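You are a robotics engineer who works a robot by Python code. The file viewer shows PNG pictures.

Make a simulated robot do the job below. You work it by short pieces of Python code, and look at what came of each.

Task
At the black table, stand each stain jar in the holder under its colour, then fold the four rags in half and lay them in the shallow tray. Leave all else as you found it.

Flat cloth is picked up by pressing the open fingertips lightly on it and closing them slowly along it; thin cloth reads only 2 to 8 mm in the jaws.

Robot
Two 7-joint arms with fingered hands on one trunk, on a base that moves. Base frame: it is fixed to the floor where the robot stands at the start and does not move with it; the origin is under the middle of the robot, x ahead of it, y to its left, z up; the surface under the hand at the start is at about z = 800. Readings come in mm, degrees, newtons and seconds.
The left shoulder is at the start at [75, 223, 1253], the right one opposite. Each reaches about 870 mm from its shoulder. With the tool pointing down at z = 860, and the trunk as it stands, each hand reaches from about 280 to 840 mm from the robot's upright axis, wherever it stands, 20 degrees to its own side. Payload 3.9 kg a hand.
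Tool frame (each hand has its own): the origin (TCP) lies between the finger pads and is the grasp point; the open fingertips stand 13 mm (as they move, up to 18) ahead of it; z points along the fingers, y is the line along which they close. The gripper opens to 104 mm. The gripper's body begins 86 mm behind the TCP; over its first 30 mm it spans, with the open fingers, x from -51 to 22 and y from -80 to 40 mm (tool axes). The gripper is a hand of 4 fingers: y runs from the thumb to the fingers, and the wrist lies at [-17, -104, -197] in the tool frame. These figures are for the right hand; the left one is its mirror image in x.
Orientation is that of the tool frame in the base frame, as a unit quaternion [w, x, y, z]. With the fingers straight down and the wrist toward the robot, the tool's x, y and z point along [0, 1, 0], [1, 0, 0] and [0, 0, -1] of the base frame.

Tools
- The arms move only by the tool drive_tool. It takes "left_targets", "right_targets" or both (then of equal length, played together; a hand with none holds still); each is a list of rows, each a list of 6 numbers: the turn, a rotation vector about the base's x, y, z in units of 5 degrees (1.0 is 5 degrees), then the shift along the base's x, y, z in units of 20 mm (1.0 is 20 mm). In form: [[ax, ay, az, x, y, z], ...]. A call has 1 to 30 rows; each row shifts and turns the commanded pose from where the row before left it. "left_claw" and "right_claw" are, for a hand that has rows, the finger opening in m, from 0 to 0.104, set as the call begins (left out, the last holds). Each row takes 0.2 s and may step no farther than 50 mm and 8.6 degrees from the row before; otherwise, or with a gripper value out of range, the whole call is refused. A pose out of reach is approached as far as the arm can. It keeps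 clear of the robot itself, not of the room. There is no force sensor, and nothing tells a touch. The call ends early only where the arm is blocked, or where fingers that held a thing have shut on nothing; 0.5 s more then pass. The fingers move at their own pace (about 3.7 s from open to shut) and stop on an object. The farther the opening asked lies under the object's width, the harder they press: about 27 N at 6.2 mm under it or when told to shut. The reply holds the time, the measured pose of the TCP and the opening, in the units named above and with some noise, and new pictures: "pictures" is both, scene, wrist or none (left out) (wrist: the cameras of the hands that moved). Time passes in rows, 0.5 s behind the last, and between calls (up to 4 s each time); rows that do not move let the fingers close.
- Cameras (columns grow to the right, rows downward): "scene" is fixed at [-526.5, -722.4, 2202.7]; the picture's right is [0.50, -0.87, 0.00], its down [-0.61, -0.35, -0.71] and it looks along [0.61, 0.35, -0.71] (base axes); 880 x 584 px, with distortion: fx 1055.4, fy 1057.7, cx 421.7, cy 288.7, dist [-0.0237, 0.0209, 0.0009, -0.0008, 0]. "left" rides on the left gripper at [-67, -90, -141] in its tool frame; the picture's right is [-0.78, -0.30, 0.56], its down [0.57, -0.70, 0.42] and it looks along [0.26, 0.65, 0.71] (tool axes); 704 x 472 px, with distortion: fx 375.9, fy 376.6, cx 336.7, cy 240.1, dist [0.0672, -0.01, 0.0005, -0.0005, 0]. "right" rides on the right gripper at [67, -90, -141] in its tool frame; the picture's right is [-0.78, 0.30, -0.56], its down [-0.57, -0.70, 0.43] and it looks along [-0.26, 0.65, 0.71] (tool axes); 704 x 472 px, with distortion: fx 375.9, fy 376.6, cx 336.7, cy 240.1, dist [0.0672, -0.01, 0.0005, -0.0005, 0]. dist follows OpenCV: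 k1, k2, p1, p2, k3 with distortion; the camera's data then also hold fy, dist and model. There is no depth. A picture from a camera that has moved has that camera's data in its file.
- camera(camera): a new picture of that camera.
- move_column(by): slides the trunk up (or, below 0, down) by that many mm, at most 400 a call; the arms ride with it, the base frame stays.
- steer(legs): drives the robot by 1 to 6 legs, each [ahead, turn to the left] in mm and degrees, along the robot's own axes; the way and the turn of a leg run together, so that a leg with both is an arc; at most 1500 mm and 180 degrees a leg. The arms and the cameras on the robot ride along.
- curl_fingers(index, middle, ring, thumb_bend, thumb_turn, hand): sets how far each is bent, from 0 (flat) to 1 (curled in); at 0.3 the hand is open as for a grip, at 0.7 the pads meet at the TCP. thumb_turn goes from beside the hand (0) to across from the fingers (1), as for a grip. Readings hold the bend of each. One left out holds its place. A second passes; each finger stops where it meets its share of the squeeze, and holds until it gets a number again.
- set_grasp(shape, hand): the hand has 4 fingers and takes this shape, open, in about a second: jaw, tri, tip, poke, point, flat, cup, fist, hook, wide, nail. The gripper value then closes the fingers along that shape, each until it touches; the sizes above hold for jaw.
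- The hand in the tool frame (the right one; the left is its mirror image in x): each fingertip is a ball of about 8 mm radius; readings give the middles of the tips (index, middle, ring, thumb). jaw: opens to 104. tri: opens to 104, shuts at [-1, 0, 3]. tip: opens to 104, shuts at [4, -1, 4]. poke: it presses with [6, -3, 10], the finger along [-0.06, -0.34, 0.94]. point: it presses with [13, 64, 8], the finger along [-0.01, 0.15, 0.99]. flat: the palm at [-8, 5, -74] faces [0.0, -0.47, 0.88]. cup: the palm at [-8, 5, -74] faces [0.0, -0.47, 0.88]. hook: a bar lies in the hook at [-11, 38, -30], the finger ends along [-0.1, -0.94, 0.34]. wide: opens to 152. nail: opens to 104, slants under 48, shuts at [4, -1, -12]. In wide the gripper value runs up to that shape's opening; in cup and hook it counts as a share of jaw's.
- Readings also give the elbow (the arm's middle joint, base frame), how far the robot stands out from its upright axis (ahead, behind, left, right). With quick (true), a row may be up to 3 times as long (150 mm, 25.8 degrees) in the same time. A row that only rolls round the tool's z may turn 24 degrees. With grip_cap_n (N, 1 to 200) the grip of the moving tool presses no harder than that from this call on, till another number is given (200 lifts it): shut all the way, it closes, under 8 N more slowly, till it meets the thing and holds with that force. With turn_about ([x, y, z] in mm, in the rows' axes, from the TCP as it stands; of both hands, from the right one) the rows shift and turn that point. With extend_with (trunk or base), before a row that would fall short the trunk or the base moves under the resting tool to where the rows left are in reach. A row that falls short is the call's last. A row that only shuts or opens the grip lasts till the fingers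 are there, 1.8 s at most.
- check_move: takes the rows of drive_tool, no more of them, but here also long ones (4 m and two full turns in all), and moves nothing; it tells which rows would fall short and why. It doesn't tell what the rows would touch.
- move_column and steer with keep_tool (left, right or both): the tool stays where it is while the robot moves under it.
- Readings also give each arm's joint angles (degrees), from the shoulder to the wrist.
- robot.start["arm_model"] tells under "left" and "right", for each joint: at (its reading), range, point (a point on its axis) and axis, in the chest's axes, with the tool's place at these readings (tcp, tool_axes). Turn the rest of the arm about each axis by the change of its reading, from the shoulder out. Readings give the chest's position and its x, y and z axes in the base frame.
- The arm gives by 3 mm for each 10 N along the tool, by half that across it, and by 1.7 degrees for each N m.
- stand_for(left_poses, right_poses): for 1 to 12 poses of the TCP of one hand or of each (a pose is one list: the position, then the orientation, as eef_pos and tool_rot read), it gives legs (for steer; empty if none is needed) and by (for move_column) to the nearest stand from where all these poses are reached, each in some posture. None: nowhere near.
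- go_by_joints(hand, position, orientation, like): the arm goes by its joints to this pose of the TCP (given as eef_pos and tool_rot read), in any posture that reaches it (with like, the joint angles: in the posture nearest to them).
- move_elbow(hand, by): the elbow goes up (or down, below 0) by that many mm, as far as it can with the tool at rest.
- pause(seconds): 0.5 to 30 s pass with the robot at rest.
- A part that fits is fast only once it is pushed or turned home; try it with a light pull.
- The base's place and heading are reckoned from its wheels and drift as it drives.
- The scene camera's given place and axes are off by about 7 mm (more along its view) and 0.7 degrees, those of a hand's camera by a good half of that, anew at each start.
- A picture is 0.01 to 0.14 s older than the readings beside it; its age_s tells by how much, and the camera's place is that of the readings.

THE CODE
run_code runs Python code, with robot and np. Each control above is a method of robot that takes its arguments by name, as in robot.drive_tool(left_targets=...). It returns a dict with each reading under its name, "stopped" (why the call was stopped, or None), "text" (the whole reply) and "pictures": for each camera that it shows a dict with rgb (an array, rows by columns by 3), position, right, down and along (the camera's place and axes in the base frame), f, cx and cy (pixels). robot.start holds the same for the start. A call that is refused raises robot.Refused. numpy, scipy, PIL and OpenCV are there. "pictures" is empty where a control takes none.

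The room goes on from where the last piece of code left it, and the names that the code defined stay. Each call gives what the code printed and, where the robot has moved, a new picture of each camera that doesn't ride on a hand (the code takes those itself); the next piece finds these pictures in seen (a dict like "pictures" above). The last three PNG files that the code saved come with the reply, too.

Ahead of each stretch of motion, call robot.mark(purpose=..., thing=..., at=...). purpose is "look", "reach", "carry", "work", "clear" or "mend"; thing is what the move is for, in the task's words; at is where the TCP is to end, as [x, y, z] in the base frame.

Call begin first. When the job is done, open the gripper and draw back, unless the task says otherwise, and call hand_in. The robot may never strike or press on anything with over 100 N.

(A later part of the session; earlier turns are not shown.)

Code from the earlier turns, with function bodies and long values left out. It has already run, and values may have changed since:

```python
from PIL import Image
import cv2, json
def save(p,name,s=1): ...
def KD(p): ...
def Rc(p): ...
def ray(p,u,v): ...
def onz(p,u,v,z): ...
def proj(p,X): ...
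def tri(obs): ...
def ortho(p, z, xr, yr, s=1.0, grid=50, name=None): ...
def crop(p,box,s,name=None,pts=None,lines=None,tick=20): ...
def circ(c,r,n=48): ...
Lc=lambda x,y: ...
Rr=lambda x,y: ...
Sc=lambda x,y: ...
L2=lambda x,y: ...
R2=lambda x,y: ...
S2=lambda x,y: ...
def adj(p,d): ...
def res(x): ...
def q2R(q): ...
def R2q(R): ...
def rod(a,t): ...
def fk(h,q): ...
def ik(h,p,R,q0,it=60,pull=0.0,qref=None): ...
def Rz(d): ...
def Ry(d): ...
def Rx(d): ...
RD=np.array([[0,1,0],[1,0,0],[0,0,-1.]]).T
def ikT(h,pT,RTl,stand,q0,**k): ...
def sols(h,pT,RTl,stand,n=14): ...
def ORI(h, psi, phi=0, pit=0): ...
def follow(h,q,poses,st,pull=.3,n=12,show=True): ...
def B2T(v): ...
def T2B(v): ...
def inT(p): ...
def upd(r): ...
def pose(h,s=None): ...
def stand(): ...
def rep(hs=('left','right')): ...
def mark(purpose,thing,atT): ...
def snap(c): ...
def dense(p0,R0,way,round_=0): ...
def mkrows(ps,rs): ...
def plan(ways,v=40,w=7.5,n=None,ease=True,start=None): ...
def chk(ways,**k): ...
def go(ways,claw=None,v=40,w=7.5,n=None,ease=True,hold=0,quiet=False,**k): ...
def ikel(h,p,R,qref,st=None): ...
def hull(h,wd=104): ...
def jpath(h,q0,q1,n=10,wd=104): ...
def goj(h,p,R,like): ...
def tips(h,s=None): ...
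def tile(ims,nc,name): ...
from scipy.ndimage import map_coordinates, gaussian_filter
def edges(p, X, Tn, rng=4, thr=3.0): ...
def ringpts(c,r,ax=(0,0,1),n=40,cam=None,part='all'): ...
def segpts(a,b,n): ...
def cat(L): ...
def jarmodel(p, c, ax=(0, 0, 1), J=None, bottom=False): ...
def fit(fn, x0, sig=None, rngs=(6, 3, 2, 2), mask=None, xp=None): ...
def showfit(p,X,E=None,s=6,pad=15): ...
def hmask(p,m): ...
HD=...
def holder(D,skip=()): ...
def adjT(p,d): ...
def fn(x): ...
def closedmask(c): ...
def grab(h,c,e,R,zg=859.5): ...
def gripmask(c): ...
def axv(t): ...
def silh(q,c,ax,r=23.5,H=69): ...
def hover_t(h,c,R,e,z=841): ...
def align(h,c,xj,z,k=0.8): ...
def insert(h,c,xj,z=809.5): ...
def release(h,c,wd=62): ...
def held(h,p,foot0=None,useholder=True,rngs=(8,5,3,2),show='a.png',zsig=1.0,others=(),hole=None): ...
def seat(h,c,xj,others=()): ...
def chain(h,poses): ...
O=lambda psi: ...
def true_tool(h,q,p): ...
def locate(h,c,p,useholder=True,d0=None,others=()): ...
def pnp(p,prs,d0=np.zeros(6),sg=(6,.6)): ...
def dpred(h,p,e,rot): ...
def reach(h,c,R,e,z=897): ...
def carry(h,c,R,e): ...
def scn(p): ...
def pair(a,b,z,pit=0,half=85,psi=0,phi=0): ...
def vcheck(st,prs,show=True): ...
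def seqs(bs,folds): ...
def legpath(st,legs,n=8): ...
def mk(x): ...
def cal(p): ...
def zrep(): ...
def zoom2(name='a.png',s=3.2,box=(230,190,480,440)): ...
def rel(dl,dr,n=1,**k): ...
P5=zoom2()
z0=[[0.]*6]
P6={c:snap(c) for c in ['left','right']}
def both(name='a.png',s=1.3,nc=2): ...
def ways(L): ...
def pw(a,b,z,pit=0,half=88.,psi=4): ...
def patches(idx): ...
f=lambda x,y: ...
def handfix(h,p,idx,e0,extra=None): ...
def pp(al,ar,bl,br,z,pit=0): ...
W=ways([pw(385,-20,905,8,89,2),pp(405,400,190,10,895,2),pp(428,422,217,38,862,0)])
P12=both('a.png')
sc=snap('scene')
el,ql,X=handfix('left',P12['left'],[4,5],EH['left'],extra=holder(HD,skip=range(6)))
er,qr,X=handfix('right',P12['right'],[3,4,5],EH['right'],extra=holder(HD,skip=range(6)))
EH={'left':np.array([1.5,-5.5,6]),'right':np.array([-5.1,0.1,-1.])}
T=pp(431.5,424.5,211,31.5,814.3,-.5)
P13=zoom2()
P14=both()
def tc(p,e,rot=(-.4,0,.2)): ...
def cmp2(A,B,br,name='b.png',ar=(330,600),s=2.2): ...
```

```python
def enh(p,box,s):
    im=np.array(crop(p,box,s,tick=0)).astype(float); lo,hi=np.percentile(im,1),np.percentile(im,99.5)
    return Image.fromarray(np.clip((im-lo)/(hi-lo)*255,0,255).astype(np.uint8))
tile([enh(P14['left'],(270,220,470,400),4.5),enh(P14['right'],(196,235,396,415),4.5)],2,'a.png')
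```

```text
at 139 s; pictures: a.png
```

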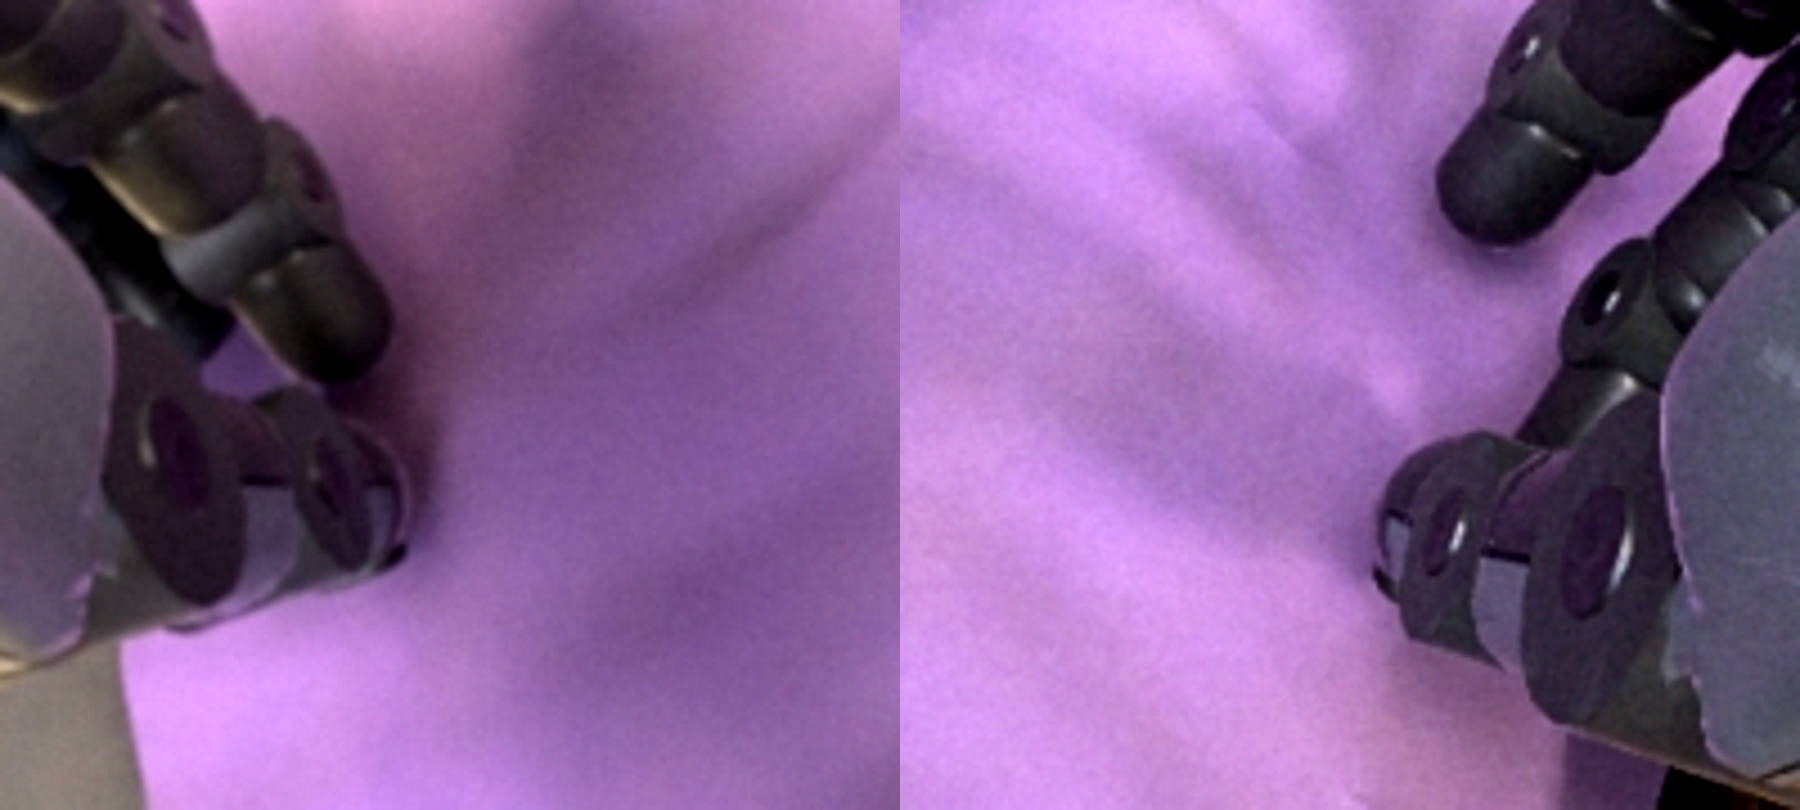

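```python
def hp(p,z,ar,br,s=1.5,lo=1.5,hi=9):
    im=np.array(ortho(p,z,ar,br,s,0)).astype(float); m=im.sum(2)>90
    ch=np.log(im+5); out=[]
    for c in [ch.mean(2),ch[...,0]-ch[...,2]]:
        g=lambda sg:gaussian_filter(c*m,sg)/(gaussian_filter(m*1.,sg)+1e-6)
        out.append((g(lo*s)-g(hi*s))*m)
    return out
def viz(o): return Image.fromarray(np.clip(128+o*6000,0,255).astype(np.uint8)).convert('RGB')
ims=[]
for A,B,zs,br in [(P5,P6,(799,804),(260,520)),(P13,P14,(799.5,806.5),(0,260))]:
    for h,z in zip(['left','right'],zs):
        for X in (A,B): ims.append(viz(hp(cal(X[h]),z,(335,570),br,1.7,2,12)[1]))
tile(ims,4,'a.png')
```

```text
at 139 s; pictures: a.png
```

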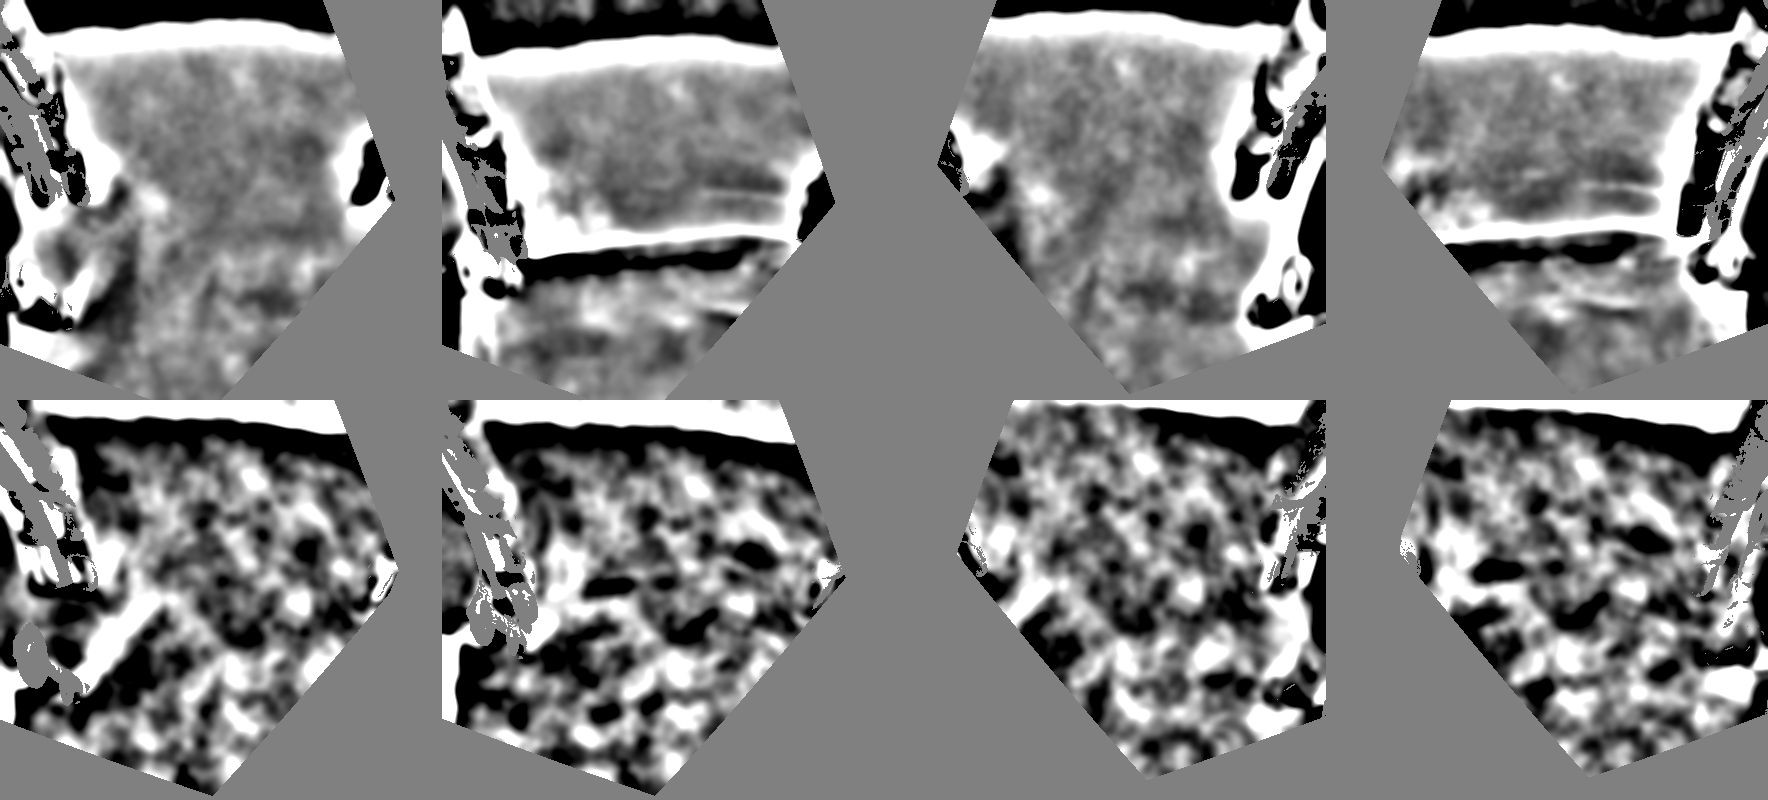

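```python
def flow(A,B,z,br,rows=(520,490,460,430,400,380,365),s=1.5,ch=1,w=20):
    ar=(330,570); a=hp(cal(A),z,ar,br,s,1.2,8)[ch].astype(np.float32); b=hp(cal(B),z,ar,br,s,1.2,8)[ch].astype(np.float32)
    a=np.clip(a,-.03,.03); b=np.clip(b,-.03,.03); mid=(br[0]+br[1])/2
    cols=[mid+o for o in (55,30,0,-30,-55)]
    for r in rows:
        o=[]
        for c in cols:
            y=int((ar[1]-r)*s); x=int((br[1]-c)*s); hh=int(12*s); ww=int(w*s); m=int(28*s); mx=int(5*s)
            T=a[y-hh:y+hh,x-ww:x+ww]; y0=max(0,y-hh-m); I=b[y0:y+hh+m,x-ww-mx:x+ww+mx]
            if (T==0).mean()>.15: o.append('     -    '); continue
            R=cv2.matchTemplate(I,T,cv2.TM_CCOEFF_NORMED); _,v,_,l=cv2.minMaxLoc(R); o.append('%5.1f(%.1f)'%(-(l[1]+y0-(y-hh))/s,v))
        print(r,' '.join(o))
for h,z in [('left',799.5),('right',806.5)]: print(h); flow(P13[h],P14[h],z,(0,245))
```

```text
left
520  -3.3(1.0)  -3.3(0.9)  -4.0(1.0)  -4.7(1.0)  -4.7(1.0)
490  -1.3(0.9)  -2.0(0.9)  -2.7(0.9)  -3.3(0.9)  -2.7(0.8)
460  -4.7(0.4)  -4.7(0.7)  -0.7(0.9)  -1.3(0.9)  -2.0(0.9)
430  21.3(0.5)  -0.7(0.9)   0.7(0.9)  -0.7(0.7)  -0.7(0.8)
400   2.0(0.7)   2.0(0.9)   1.3(0.9)      -          -    
380   2.0(0.9)   2.0(0.9)   1.3(0.9)      -          -    
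365   1.3(0.9)   1.3(0.9)      -          -          -    
right
520  -2.0(0.9)  -2.7(0.9)  -2.7(0.9)  -4.0(0.9)  -3.3(0.9)
490  -0.7(0.7)  -0.7(0.7)  -1.3(0.9)  -2.0(0.8)  -2.0(0.6)
460  20.0(0.5)  -2.7(0.6)  -0.7(0.8)   0.0(0.9)   0.0(0.9)
430      -       0.7(0.9)   1.3(0.9)   0.7(0.8)   0.7(0.7)
400      -          -       2.0(0.9)   2.7(0.8)   2.7(0.7)
380      -          -          -       0.7(0.9)   0.7(0.7)
365      -          -          -       1.3(1.0)      -
at 139 s; pictures: none, as the robot has not moved
```

```python
mark('mend','purple rag',pose('right')[0])
up={h:[(pose(h)[0]+[0,0,7],RD)] for h in ['left','right']}
go(up,claw={'left':56,'right':56},n=1,hold=8,quiet=True,grip_cap_n=200); zrep()
T={'left':[([430,216.5,809.5],RD)],'right':[([429.6,31.5,814.4],RD)]}
go(T,n=3,quiet=True); zrep(); print('give',[round(pose(h)[0][2]-T[h][0][0][2],1) for h in T])
P13=zoom2()
```

```text
left [429.5 216.5 815.4] 54.9 [[-9.6, 35.4, 4.1], [10.3, 35.9, 4.4], [0.6, -37.2, 3.3]] [-0.1  0.5 -0. ]
right [429.6  31.2 820.8] 55.9 [[10.7, 36.5, 3.7], [-10.4, 36.8, 3.9], [-0.1, -36.5, 3.1]] [-0.1  0.6 -0. ]
left [430.  216.6 810.2] 55.0 [[-9.6, 35.4, 4.1], [10.3, 35.9, 4.4], [0.6, -37.2, 3.3]] [-0.2  0.   0. ]
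right [429.9  32.6 816.2] 56.3 [[10.7, 36.5, 3.7], [-10.4, 36.8, 3.9], [-0.1, -36.5, 3.1]] [-0.  -0.2 -0. ]
give [np.float64(0.7), np.float64(1.8)]
at 142 s; pictures: scene, a.png
```

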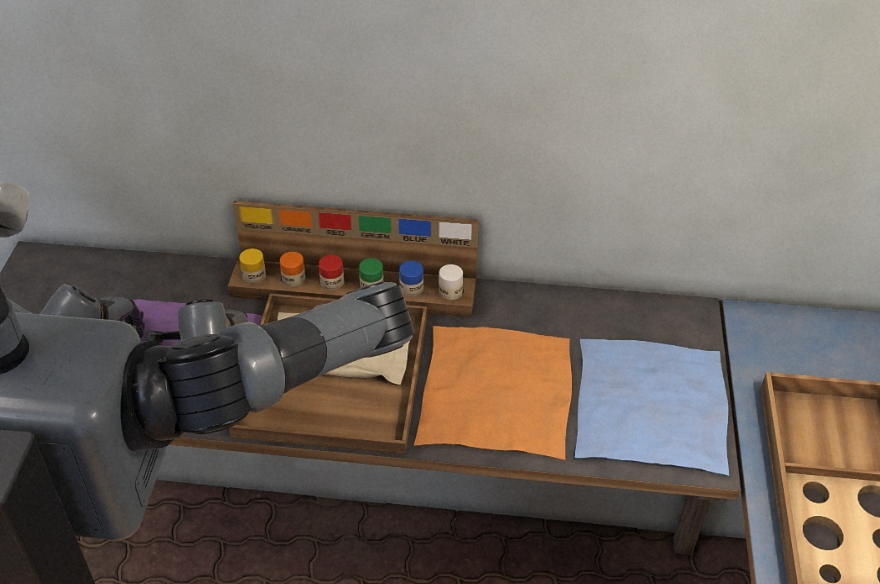

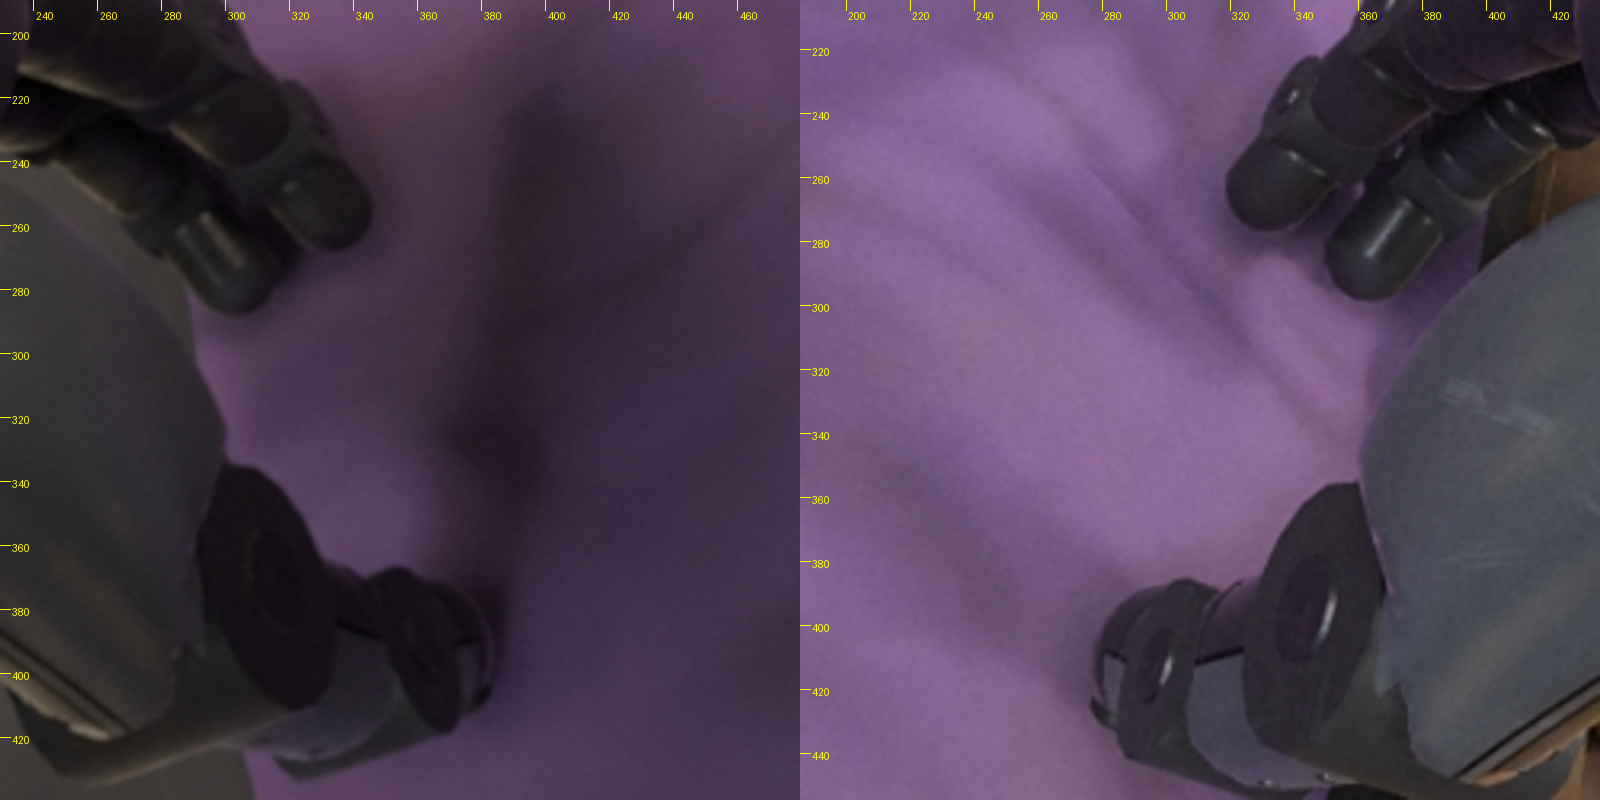

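```python
mark('work','purple rag',pose('right')[0])
r=upd(robot.drive_tool(left_targets=[[0,0,0,0,0,-1.3/20]]+z0*11,right_targets=[[0,0,0,0,0,-.4/20]]+z0*11,left_claw=0.,right_claw=0.)); zrep()
P14=both()
for h,z in [('left',799.5),('right',806.5)]: print(h); flow(P13[h],P14[h],z,(0,245))
tile([enh(P14['left'],(270,220,470,400),4.5),enh(P14['right'],(196,235,396,415),4.5)],2,'b.png')
```

```text
STOPPED: stopped in row 12 (left hand): the held thing left the tool; the commanded pose is now the measured one
left [431.2 216.1 811.8] 0.0 [[-7.0, 3.0, 3.9], [10.8, 10.9, 4.8], [1.4, -6.7, 4.0]] [ 0.  -0.3 -0. ]
right [429.5  32.5 814.7] 9.2 [[7.9, 16.5, 2.0], [-11.3, 8.4, 2.2], [1.8, 4.3, -2.3]] [ 0.   0.2 -0. ]
left
520  -6.0(0.9)  -6.7(0.9)  -8.0(0.9)  -8.7(0.9) -10.0(0.9)
490  -4.0(0.9)  -5.3(0.9)  -5.3(0.9)  -4.7(0.9)  -6.0(0.8)
460   8.7(0.6)   9.3(0.5)  14.7(0.3)  -3.3(0.4)  -2.7(0.3)
430  13.3(0.7)  12.7(0.6)   6.0(0.7)   0.0(0.4)  -3.3(0.6)
400  10.7(0.6)  11.3(1.0)  10.7(1.0)  10.0(0.7)      -    
380  11.3(0.9)  11.3(0.9)  12.0(0.9)      -          -    
365  11.3(0.9)  11.3(0.9)      -          -          -    
right
520  -6.7(0.9)  -6.7(0.9)  -6.7(0.8)  -8.0(0.9) -10.0(0.8)
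490  -4.0(0.7)  -6.0(0.9)  -6.7(0.9)  -8.7(0.8)  -6.7(0.6)
460  14.7(0.5)  10.0(0.5) -28.0(0.5)  -2.0(0.5)  -6.7(0.4)
430      -      10.7(0.6)   8.0(0.8)   7.3(0.7) -14.0(0.5)
400      -          -      10.7(0.9)  10.7(0.9)  12.7(0.8)
380      -          -          -      12.7(0.8)  12.7(0.6)
365      -          -          -      12.7(0.9)      -
at 146 s; pictures: scene, a.png, b.png
```

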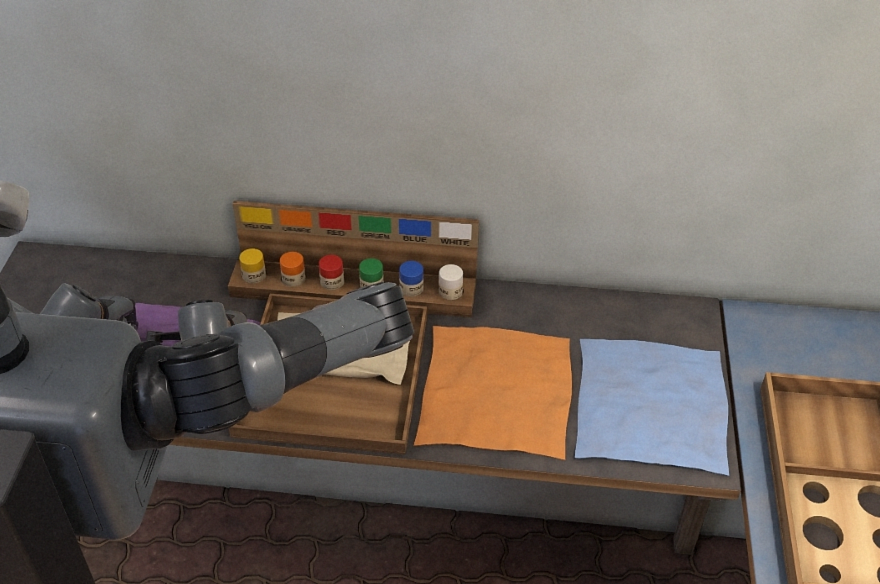

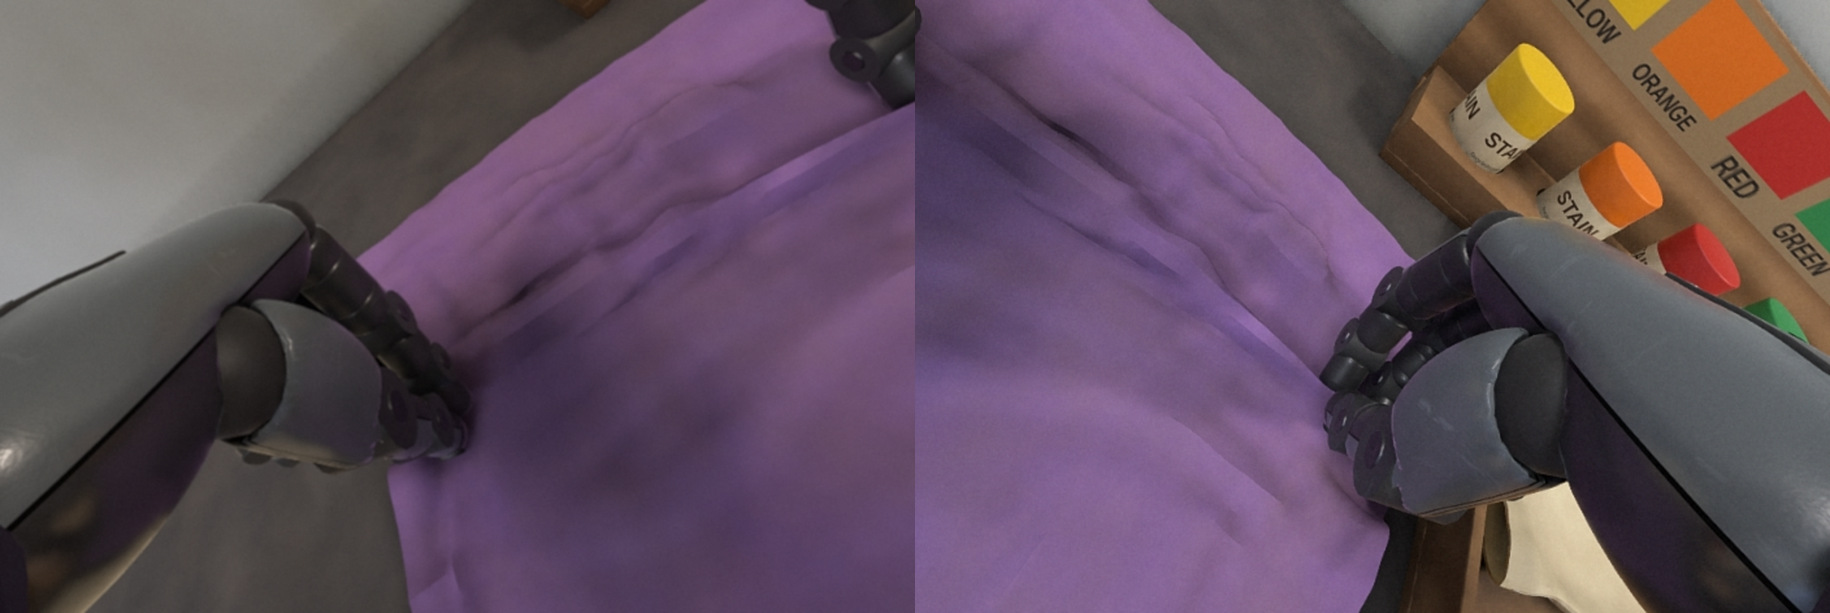

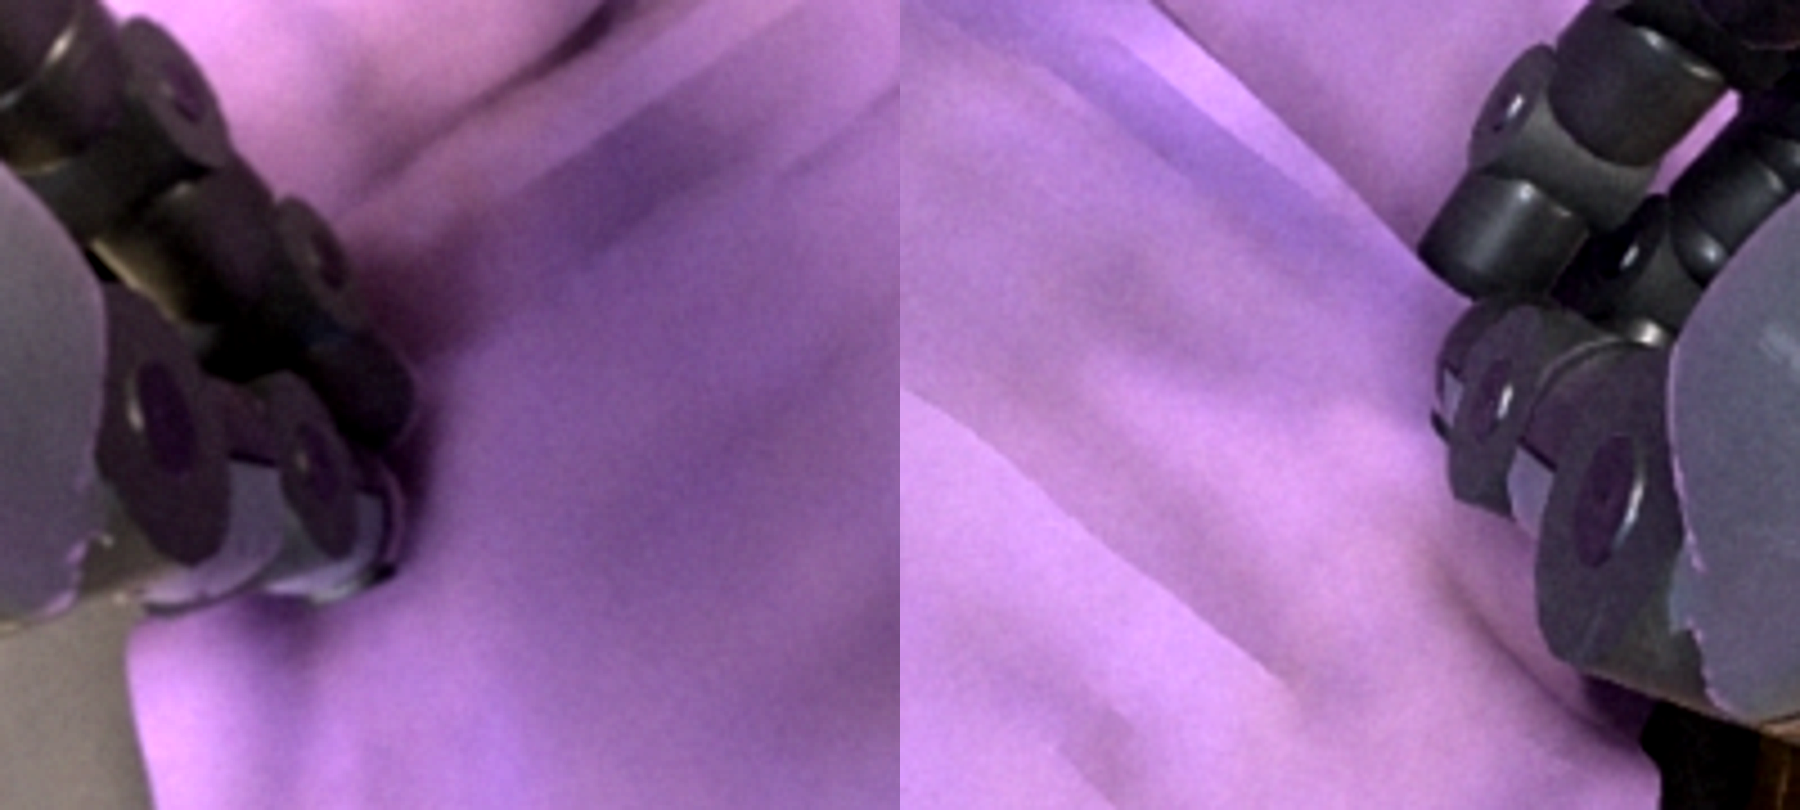

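```python
def feat(p,z,ar,br,s):
    im=np.array(ortho(p,z,ar,br,s,0)).astype(float); m=(im.sum(2)>60)*1.; ch=np.log(im+5); out=[]
    for c,w in [(ch.mean(2),.6),(ch[...,0]-ch[...,2],1.)]:
        g=lambda sg:gaussian_filter(c*m,sg)/(gaussian_filter(m,sg)+1e-6)
        out.append(np.clip((g(1.0*s)-g(6*s))*m*w,-.03,.03))
    return np.stack(out,-1)
def sweep(qa,qb,ar,br,zs,s=1.,sg=(3,9)):
    C=[]
    for z in zs:
        a=feat(qa,z,ar,br,s); b=feat(qb,z,ar,br,s); g=lambda x:gaussian_filter(x.sum(-1),(sg[0]*s,sg[1]*s))
        C.append(g(a*b)/np.sqrt(g(a*a)*g(b*b)+1e-14))
    return np.array(C)
def coreg(A,ar,br,el,er):
    qa=tc(A['left'],el); qb=tc(A['right'],er); b=feat(qb,805.5,ar,br,1.)
    def sc_(d):
        a=feat(adj(qa,np.r_[d,0,0,0]),805.5,ar,br,1.); return -(a*b).sum()/np.sqrt((a*a).sum()*(b*b).sum())
    from scipy.optimize import minimize
    r=minimize(sc_,[0,0,0],method='Nelder-Mead',options=dict(initial_simplex=np.vstack([np.zeros(3),2*np.eye(3)]),xatol=.1,fatol=1e-3)); print(r.x,r.fun); return r.x
dco=coreg(P13,(380,540),(85,165),EH['left'],EH['right'])
zs=np.arange(800,836,1.)
for A in (P13,P14):
    C=sweep(adj(tc(A['left'],EH['left']),np.r_[dco,0,0,0]),tc(A['right'],EH['right']),(370,550),(60,190),zs)
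    for bb in (160,125,90):
        c=C[:,:,190-bb]; print(bb,' '.join('%d:%d'%(550-r,zs[c[:,r].argmax()]-805) for r in range(170,20,-6)))
tile([ortho(tc(P14[h],EH[h]),805.5,(350,580),(-20,270),2.8,20) for h in ['left','right']],2,'a.png')
```

```text
[0.5 1.7 0.3] -0.8901842851830122
160 380:-1 386:-2 392:-2 398:1 404:-5 410:-5 416:20 422:8 428:2 434:-1 440:-1 446:4 452:0 458:-1 464:2 470:0 476:0 482:10 488:6 494:4 500:1 506:2 512:27 518:23 524:20
125 380:2 386:1 392:0 398:0 404:6 410:5 416:2 422:-1 428:3 434:-1 440:-4 446:0 452:-1 458:6 464:2 470:2 476:-1 482:3 488:2 494:1 500:-1 506:-4 512:28 518:24 524:19
90 380:-2 386:-3 392:-3 398:5 404:5 410:5 416:2 422:1 428:3 434:1 440:-1 446:1 452:0 458:2 464:0 470:3 476:0 482:-2 488:-2 494:-1 500:6 506:29 512:25 518:20 524:16
160 380:-1 386:3 392:3 398:3 404:-2 410:1 416:1 422:2 428:2 434:8 440:1 446:11 452:11 458:6 464:3 470:1 476:-1 482:8 488:5 494:3 500:2 506:-1 512:22 518:17 524:14
125 380:2 386:3 392:3 398:0 404:0 410:2 416:5 422:3 428:2 434:6 440:12 446:7 452:9 458:5 464:1 470:4 476:2 482:3 488:3 494:-1 500:5 506:2 512:22 518:17 524:13
90 380:0 386:7 392:3 398:-4 404:4 410:1 416:1 422:2 428:0 434:1 440:-3 446:10 452:5 458:4 464:3 470:2 476:-2 482:6 488:6 494:30 500:28 506:24 512:28 518:14 524:11
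at 146 s; pictures: a.png
```

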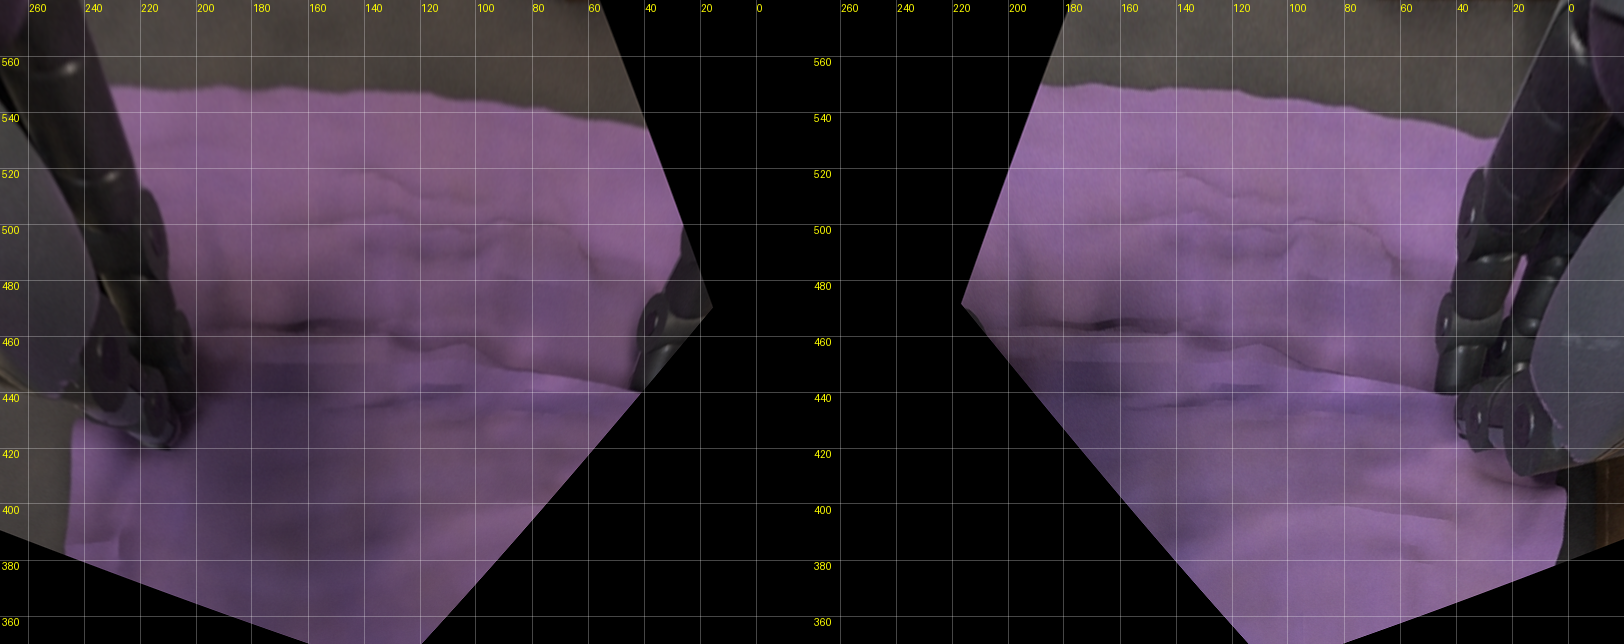

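```python
mark('mend','purple rag',pose('right')[0])
dl=809.3-pose('left')[0][2]; dr=814.3-pose('right')[0][2]
upd(robot.drive_tool(left_targets=[[0,0,0,0,0,dl/20]]+z0*14,right_targets=[[0,0,0,0,0,dr/20]]+z0*14,left_claw=.088,right_claw=.088)); zrep()
P15=both()
tile([ortho(tc(P15[h],EH[h]),805.5,(350,580),(-20,270),2.8,20) for h in ['left','right']],2,'b.png')
for h,z in [('left',799.5),('right',806.5)]: print(h); flow(P13[h],P15[h],z,(0,245))
```

```text
left [431.4 215.7 810. ] 88.2 [[-12.6, 52.0, 3.9], [11.0, 50.9, 4.1], [0.2, -52.2, 3.8]] [-0.  -0.4 -0. ]
right [430.1  32.6 815.5] 69.9 [[10.7, 40.9, 4.8], [-10.8, 47.3, 3.1], [-0.7, -41.5, 3.1]] [-0.  -0.2  0.1]
left
520   4.0(0.8)  -1.3(0.8)  -5.3(0.8)  -8.0(0.8) -11.3(0.6)
490  28.0(0.5) -18.7(0.7) -20.0(0.6) -15.3(0.6) -15.3(0.7)
460  -8.7(0.6)  -8.7(0.6)  16.7(0.4) -27.3(0.4) -10.0(0.6)
430  16.0(0.4)  14.7(0.6)  22.0(0.6)  -3.3(0.4)  14.7(0.4)
400  22.7(0.4) -11.3(0.3)  11.3(0.5)   2.7(0.4)      -    
380  19.3(0.7) -18.0(0.6) -18.7(0.5)      -          -    
365  18.0(0.4)  18.0(0.4)      -          -          -    
right
520   4.0(0.6)   0.7(0.7)  -4.7(0.7)  -8.0(0.8) -12.7(0.7)
490  14.7(0.5)  -6.0(0.5)   0.0(0.3) -14.7(0.4) -16.0(0.7)
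460  -6.7(0.6) -28.0(0.7)  17.3(0.4)  -8.0(0.5) -25.3(0.3)
430      -      15.3(0.4)  26.0(0.6)  -3.3(0.4)  -5.3(0.3)
400      -          -      13.3(0.5) -24.0(0.3)  22.7(0.5)
380      -          -          -     -13.3(0.3)  16.0(0.3)
365      -          -          -      26.0(0.4)      -
at 149 s; pictures: scene, a.png, b.png
```

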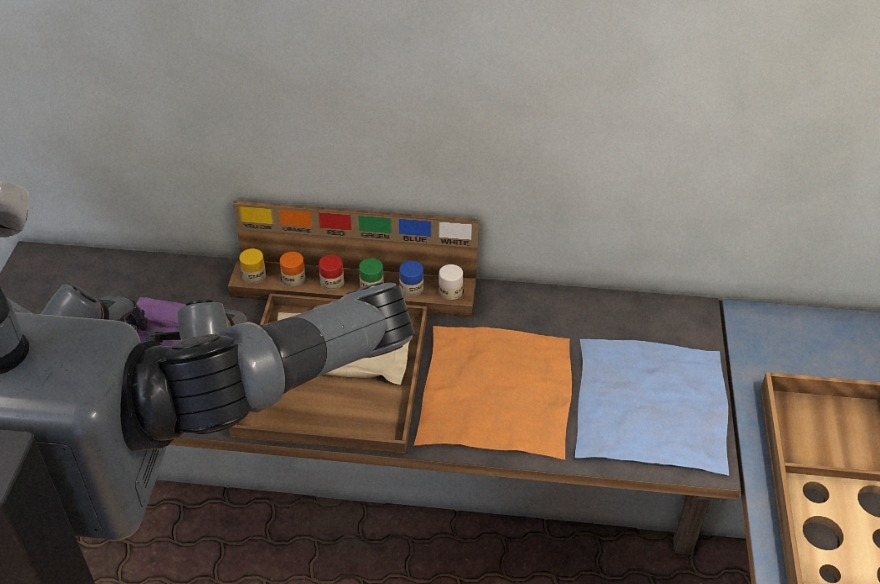

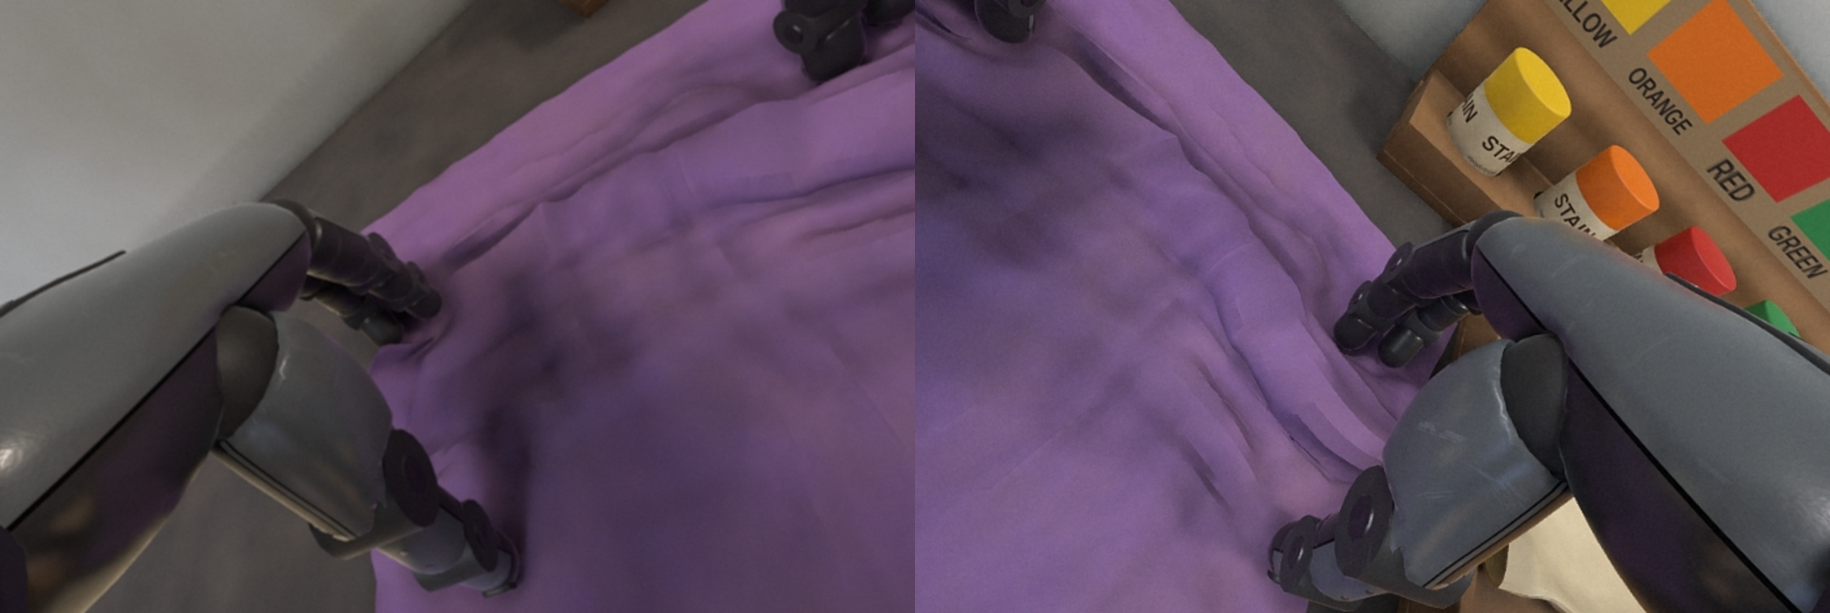

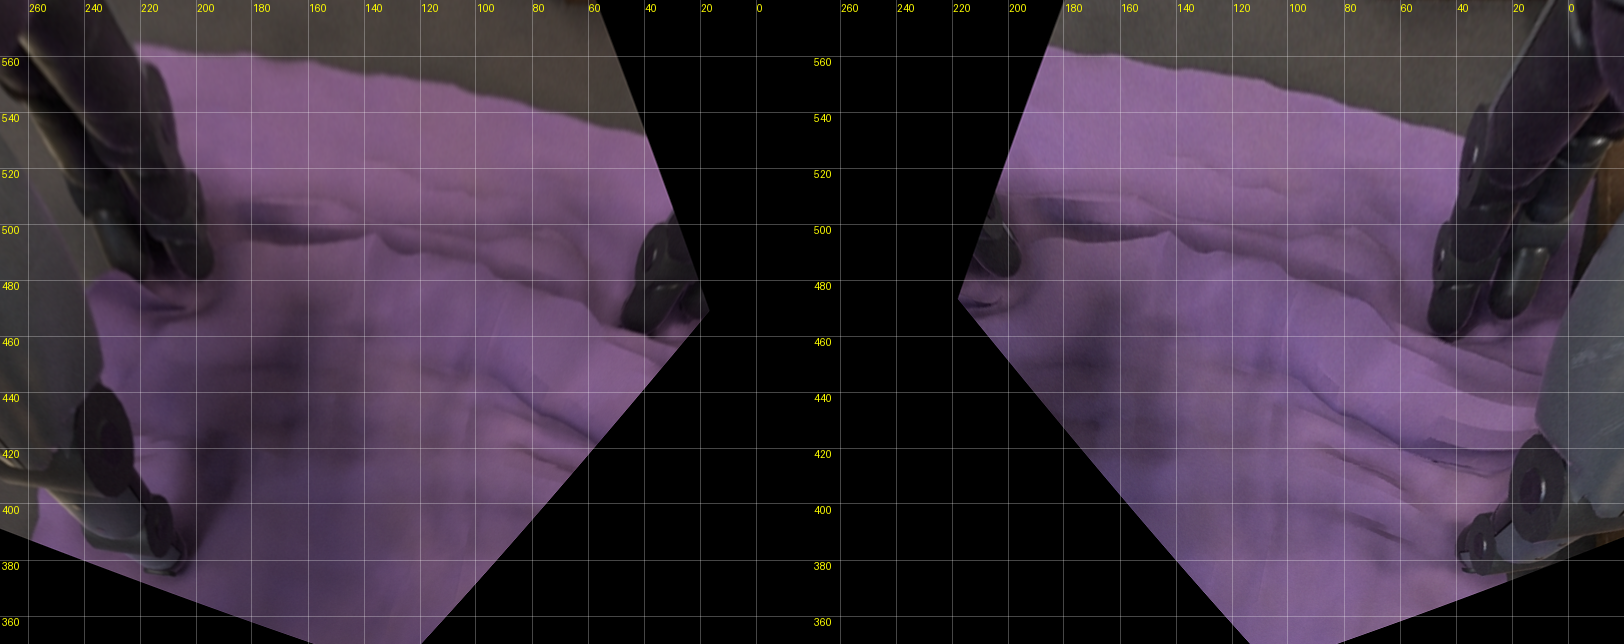

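```python
mark('look','purple rag',[345,32,915])
W=ways([pp(428,422,211,31,850,0),pp(340,340,215,28,915,0)])
chk(W,v=30); go(W,v=30,claw={'left':56,'right':56})
P16=both()
el,ql,X=handfix('left',P16['left'],[4,5],EH['left'],extra=holder(HD,skip=range(6))); er,qr,X=handfix('right',P16['right'],[3,4,5],EH['right'],extra=holder(HD,skip=range(6)))
tile([ortho(q_,805.5,(240,600),(-30,290),2.6,20) for q_ in (ql,qr)],2,'b.png')
```

```text
7 rows: every row is in reach
left fingertips at the last pose, as now bent (base frame): [[276.0, 345.0, 902.0], [266.0, 366.0, 902.0], [206.0, 361.0, 960.0], [176.0, 315.0, 904.0]]
right fingertips at the last pose, as now bent (base frame): [[339.0, 187.0, 910.0], [353.0, 169.0, 911.0], [311.0, 130.0, 969.0], [267.0, 144.0, 911.0]]
STOPPED: stopped in row 4 (right hand): the held thing left the tool; the commanded pose is now the measured one
time: 150.4
left_eef_pos: [292.8, 361.7, 865.5]
left_tool_rot: [-0.001, 0.55, 0.835, -0.003]
left_width: 61.5
left_shape: tri
left_bend: [0.48, 0.48, 0.95, 0.44, 1.0]
left_fingertips: [[-9.8, 36.3, 4.1], [11.0, 35.6, 3.1], [29.9, -7.3, -53.7], [1.0, -39.1, 2.8]]
left_joint angles: [82.0, 57.7, -120.8, 121.5, 17.8, -55.5, 118.5]
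left_elbow: [16.0, 552.1, 1274.1]
right_eef_pos: [369.7, 190.1, 872.0]
right_tool_rot: [0.0, 0.551, 0.834, 0.0]
right_width: 47.9
right_shape: tri
right_bend: [0.49, 0.49, 0.95, 0.52, 1.0]
right_fingertips: [[9.4, 35.1, 3.9], [-10.7, 35.1, 3.7], [-30.0, -7.0, -54.6], [-
left [411.3 217.7 865.5] y [1.0, 0.0, -0.01] z [-0.01, -0.0, -1.0] w 61.5 q [82.0, 58.0, -121.0, 122.0, 18.0, -56.0, 118.0] el [ 231.  502. 1274.]
right [414.6  29.7 872. ] y [1.0, -0.0, 0.0] z [0.0, 0.0, -1.0] w 47.9 q [61.0, 56.0, -96.0, 121.0, 18.0, -67.0, 103.0] el [ 214. -299. 1193.]
t 150.4 stand [ -89.   105.7    0.5 1253.1]
left [1.37, -4.85, 7.49, -0.23, -0.11, -0.05] (9, 0.16) true [413.1 213.6 873.5] e [ 1.8 -4.1  8. ]
right [2.77, 0.74, -1.78, -0.56, 0.05, 0.2] (173, 0.11) true [409.5  30.1 871. ] e [-5.1  0.4 -1. ]
at 150 s; pictures: scene, a.png, b.png
```

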